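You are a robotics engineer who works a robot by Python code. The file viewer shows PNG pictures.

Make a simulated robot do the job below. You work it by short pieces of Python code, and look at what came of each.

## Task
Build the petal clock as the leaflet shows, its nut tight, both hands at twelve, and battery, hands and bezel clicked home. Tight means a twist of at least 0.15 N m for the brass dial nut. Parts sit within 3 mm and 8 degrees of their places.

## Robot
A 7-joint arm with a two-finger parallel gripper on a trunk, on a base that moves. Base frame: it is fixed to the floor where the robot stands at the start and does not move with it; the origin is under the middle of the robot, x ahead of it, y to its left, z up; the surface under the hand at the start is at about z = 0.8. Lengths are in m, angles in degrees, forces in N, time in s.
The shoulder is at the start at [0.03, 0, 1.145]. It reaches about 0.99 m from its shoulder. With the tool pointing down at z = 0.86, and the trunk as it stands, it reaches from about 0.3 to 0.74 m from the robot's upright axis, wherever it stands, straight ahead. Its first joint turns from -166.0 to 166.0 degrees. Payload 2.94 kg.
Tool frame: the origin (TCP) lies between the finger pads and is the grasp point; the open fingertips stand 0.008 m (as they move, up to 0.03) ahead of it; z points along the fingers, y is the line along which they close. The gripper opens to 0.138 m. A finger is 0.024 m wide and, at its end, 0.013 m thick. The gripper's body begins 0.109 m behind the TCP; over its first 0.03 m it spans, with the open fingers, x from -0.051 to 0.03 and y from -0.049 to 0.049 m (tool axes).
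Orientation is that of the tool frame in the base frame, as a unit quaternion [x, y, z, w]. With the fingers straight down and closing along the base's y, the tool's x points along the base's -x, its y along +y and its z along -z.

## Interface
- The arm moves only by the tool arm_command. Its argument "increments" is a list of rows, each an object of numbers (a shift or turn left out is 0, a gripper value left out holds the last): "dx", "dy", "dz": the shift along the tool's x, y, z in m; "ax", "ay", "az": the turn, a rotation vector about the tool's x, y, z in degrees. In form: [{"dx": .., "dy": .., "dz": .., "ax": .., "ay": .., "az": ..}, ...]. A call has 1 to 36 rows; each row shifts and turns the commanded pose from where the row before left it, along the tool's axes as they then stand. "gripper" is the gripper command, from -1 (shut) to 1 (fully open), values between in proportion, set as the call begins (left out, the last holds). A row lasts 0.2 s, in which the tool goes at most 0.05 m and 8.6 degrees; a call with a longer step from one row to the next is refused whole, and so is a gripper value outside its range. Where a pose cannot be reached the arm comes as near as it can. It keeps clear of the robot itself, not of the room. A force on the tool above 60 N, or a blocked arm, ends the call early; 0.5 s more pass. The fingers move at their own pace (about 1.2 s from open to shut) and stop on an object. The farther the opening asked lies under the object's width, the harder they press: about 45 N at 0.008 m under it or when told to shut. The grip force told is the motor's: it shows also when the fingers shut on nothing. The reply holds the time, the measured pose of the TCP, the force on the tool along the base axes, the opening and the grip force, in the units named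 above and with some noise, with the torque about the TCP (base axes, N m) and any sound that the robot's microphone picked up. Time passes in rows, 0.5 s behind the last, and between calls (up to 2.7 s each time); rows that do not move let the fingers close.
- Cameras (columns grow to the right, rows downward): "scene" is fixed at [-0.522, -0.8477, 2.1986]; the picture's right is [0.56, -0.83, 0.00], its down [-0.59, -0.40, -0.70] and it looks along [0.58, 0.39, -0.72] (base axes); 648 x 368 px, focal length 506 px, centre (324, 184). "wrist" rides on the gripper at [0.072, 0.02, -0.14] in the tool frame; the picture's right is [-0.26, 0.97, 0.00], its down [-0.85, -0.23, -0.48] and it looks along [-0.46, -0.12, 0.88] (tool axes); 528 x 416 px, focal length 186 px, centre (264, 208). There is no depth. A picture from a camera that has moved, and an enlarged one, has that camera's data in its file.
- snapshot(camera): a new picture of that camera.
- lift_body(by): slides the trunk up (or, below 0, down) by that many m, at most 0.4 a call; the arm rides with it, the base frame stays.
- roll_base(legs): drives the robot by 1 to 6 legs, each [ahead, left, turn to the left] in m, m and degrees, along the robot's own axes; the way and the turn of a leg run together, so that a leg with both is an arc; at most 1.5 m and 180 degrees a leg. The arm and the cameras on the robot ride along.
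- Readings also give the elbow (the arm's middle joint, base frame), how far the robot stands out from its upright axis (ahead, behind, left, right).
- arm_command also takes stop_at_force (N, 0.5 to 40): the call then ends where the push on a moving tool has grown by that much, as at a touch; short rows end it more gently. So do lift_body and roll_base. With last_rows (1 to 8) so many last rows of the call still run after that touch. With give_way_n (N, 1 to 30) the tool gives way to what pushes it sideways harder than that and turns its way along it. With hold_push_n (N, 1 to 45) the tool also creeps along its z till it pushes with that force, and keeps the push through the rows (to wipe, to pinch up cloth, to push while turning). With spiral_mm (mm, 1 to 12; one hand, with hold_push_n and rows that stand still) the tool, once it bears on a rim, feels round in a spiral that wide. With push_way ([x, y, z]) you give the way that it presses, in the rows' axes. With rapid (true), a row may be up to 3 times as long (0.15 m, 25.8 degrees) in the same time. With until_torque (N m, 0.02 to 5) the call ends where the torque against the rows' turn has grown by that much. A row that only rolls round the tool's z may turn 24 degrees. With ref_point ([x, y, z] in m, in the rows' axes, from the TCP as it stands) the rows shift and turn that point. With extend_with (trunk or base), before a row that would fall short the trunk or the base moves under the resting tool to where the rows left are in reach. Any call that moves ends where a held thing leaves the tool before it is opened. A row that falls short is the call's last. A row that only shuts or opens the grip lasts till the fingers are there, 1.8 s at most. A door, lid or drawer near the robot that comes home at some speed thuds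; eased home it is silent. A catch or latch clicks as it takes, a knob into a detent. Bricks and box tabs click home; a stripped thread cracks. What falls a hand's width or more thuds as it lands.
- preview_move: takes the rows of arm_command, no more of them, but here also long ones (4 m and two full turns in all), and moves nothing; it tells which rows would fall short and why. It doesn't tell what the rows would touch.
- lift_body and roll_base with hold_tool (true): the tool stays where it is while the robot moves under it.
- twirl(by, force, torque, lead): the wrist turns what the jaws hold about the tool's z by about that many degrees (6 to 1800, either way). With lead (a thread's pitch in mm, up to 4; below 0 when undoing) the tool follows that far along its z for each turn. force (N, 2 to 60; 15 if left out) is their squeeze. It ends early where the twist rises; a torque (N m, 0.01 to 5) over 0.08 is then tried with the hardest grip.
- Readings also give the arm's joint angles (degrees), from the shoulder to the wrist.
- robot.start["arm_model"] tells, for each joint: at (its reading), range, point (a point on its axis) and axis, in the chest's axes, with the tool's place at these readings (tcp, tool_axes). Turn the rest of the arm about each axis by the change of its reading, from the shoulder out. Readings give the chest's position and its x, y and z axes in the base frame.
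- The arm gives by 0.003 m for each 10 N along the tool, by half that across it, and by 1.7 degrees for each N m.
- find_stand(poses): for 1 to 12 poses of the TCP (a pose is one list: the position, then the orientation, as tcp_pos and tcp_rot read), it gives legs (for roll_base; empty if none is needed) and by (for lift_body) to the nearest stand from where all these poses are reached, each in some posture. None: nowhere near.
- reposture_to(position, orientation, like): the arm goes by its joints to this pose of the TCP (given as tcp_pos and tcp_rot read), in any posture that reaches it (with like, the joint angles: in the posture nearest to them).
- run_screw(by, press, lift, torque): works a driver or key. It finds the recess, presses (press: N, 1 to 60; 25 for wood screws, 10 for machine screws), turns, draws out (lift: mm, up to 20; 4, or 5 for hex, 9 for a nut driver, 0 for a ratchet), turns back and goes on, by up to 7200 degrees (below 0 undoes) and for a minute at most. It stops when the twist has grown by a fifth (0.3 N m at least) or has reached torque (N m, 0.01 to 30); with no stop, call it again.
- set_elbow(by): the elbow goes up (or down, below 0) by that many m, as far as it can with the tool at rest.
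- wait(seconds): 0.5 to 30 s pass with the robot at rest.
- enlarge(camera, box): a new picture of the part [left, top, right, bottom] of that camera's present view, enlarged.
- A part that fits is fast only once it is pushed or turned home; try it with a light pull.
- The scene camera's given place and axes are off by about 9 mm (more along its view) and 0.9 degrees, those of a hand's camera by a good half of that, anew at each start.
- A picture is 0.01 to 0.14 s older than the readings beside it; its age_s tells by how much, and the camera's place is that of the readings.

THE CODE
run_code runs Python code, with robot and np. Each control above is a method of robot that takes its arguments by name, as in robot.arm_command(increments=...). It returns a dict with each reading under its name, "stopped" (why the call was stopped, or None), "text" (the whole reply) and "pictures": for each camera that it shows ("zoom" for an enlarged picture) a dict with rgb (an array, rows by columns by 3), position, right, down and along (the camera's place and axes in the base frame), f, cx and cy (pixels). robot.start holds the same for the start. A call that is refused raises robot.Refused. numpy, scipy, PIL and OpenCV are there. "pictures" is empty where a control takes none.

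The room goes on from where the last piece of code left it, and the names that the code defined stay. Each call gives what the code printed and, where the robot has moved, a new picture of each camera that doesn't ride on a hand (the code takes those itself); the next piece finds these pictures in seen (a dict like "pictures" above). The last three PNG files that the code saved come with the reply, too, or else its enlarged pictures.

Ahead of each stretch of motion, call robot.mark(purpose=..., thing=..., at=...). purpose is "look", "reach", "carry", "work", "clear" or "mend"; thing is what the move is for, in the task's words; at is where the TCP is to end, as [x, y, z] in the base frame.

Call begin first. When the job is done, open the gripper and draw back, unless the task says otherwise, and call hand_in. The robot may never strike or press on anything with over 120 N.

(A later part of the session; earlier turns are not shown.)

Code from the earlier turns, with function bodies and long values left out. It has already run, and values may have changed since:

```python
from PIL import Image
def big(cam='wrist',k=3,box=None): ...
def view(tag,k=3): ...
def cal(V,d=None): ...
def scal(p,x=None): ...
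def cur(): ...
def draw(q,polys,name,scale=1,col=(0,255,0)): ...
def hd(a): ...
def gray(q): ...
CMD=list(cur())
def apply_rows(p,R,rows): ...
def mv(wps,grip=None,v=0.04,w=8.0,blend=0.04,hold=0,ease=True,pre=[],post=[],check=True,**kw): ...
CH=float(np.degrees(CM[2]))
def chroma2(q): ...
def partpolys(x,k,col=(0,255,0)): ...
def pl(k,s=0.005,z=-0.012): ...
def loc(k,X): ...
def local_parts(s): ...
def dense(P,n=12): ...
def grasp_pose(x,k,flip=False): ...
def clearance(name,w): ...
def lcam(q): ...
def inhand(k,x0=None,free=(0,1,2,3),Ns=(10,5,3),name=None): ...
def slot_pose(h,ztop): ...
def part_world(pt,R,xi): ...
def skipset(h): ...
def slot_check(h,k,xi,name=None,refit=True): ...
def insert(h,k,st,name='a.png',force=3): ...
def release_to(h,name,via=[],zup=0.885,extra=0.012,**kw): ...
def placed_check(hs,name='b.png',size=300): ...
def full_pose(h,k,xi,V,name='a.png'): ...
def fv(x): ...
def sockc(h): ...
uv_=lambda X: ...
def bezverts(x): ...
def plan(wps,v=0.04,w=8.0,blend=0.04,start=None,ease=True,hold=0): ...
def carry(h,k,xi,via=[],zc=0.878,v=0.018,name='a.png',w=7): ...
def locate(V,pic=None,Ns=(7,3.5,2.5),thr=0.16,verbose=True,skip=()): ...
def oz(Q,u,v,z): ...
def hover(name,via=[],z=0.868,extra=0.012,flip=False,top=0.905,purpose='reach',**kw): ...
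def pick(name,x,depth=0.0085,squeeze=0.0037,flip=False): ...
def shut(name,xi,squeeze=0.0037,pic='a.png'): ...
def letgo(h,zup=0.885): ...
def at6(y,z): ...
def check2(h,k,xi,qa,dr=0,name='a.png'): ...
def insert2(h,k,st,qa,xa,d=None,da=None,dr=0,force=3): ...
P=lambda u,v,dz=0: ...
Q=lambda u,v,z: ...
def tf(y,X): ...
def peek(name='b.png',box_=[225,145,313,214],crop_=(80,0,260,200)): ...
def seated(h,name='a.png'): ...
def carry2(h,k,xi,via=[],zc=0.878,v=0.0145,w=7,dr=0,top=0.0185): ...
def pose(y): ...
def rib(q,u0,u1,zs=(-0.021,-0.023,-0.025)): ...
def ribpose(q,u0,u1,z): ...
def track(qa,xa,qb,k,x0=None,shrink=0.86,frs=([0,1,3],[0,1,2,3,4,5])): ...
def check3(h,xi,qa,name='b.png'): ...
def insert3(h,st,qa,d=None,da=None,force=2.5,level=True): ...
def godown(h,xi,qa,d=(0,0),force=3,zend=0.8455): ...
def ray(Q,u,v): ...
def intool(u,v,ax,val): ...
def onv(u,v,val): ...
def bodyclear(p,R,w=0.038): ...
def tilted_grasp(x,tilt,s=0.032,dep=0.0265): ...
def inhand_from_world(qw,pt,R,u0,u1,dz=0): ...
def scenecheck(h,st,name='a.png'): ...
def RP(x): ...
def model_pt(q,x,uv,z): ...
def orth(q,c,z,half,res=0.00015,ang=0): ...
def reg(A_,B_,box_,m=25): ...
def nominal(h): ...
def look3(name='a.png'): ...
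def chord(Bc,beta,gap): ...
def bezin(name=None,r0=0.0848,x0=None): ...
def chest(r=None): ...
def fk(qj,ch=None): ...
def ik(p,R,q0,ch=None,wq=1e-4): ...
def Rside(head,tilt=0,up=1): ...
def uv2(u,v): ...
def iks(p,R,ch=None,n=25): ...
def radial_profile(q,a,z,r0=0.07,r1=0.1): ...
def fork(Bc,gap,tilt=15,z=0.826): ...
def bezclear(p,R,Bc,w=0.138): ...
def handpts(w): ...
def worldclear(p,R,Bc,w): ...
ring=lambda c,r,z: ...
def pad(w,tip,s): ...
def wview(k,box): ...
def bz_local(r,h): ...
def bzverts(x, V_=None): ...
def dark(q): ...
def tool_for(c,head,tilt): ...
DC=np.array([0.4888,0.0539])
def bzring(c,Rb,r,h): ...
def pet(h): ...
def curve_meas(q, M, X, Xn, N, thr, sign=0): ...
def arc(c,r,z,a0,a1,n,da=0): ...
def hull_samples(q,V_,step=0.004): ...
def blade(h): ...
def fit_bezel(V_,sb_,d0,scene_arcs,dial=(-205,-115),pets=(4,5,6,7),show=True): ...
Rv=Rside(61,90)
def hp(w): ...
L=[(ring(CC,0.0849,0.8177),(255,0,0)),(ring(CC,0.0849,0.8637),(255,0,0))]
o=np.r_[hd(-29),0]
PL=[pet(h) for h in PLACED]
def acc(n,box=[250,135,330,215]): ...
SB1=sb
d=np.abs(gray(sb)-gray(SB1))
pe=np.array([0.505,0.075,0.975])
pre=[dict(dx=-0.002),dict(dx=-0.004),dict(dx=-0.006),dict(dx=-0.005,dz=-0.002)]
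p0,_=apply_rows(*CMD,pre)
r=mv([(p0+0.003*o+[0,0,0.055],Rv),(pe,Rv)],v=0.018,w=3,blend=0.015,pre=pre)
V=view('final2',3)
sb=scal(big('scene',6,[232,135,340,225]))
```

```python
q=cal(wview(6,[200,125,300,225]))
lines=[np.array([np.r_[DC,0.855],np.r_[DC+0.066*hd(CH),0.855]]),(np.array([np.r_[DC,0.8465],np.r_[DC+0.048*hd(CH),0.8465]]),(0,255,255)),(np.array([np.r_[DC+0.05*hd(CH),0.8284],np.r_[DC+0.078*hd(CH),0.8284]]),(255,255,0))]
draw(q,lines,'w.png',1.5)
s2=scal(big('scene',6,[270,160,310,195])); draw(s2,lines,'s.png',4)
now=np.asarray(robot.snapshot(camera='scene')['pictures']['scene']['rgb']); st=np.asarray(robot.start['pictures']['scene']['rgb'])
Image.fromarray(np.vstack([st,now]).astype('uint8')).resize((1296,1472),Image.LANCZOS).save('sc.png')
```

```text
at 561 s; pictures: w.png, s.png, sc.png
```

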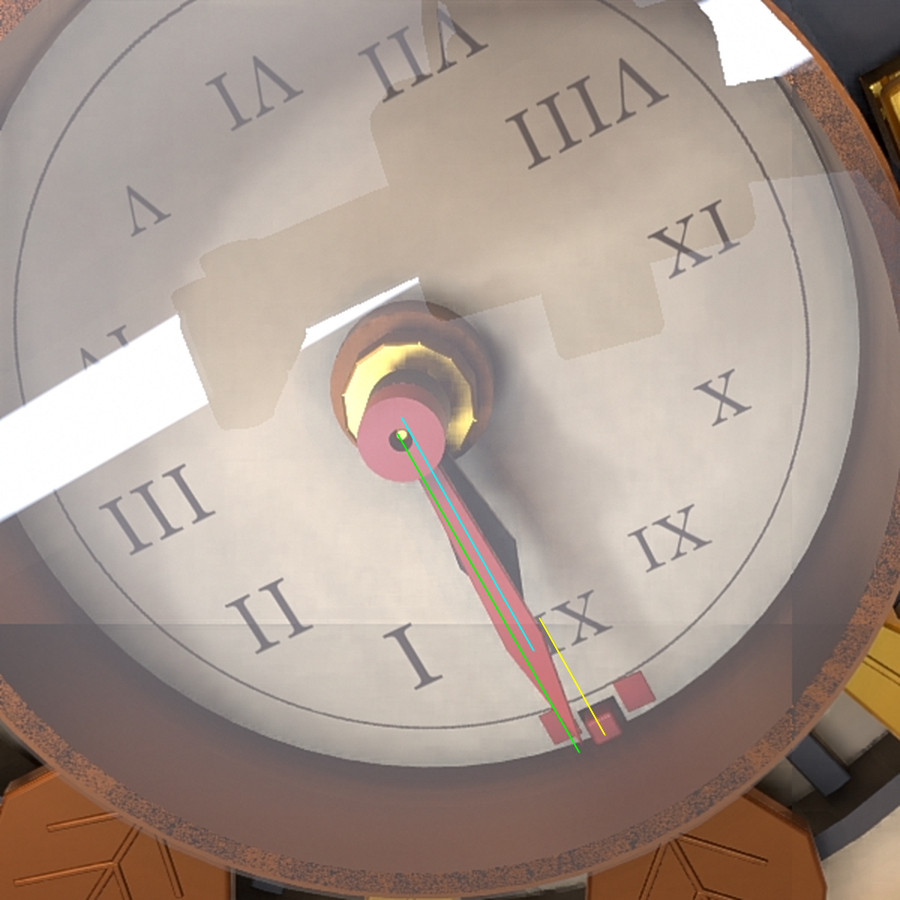

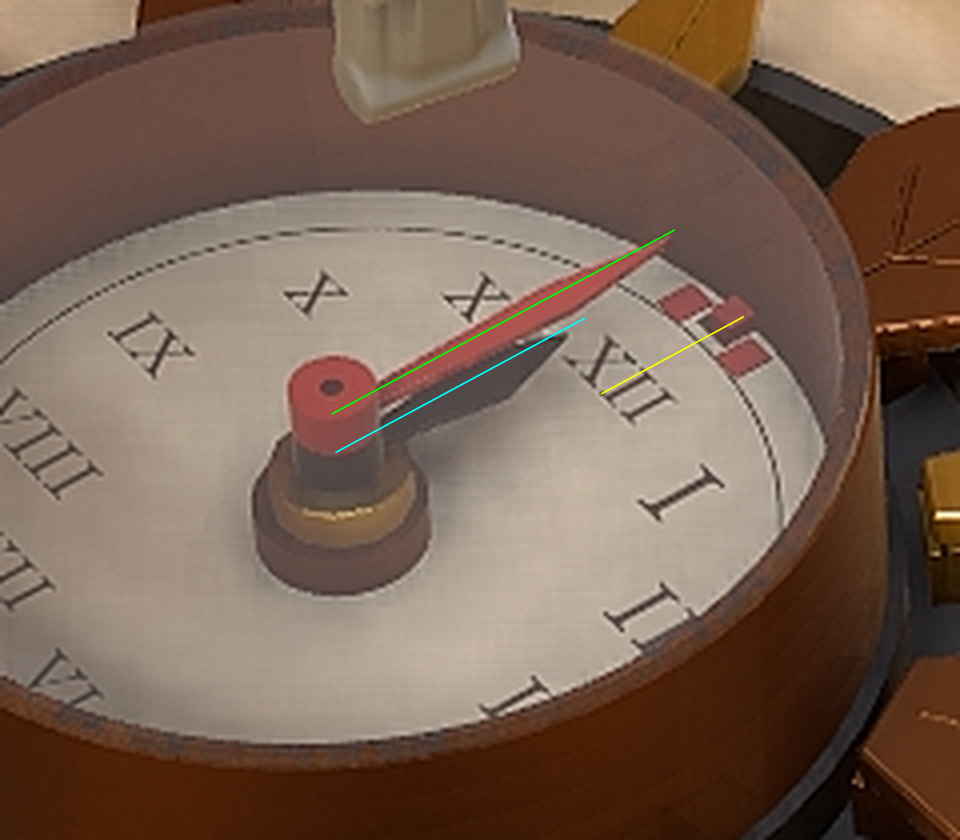

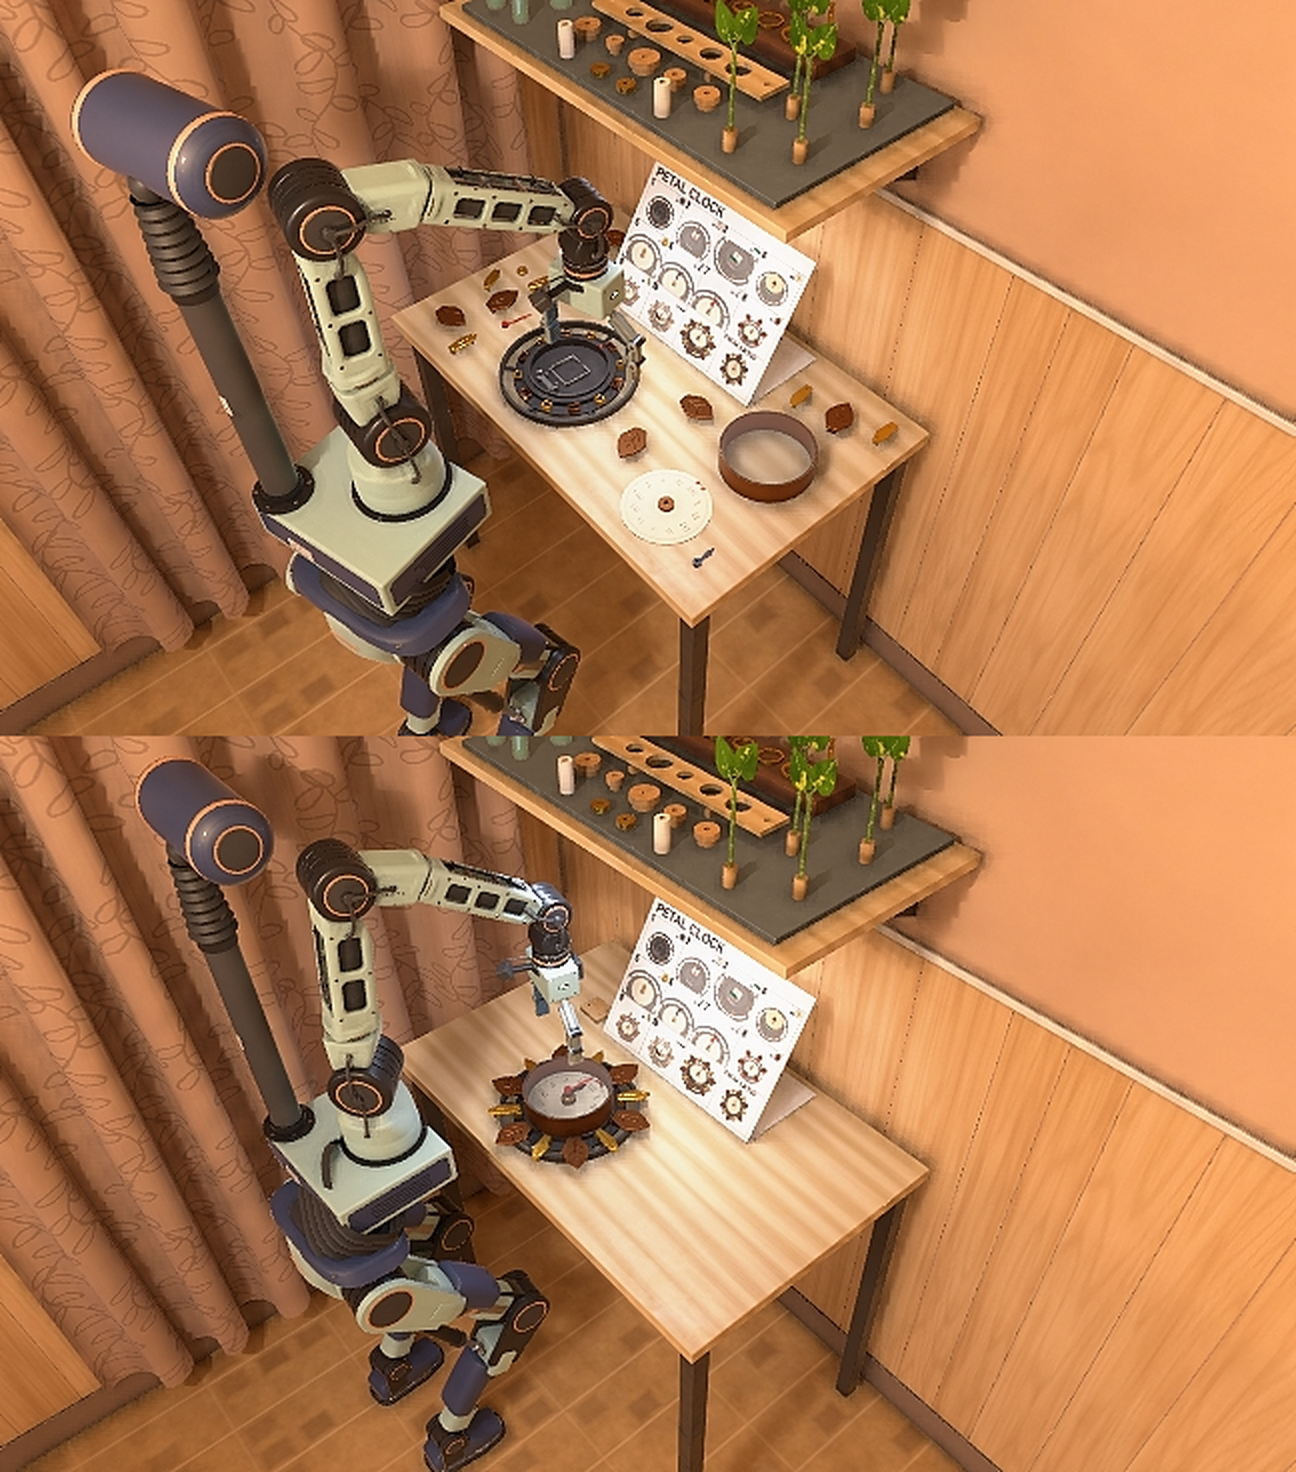

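Request:
hand_in()

```text
Handed in.
```

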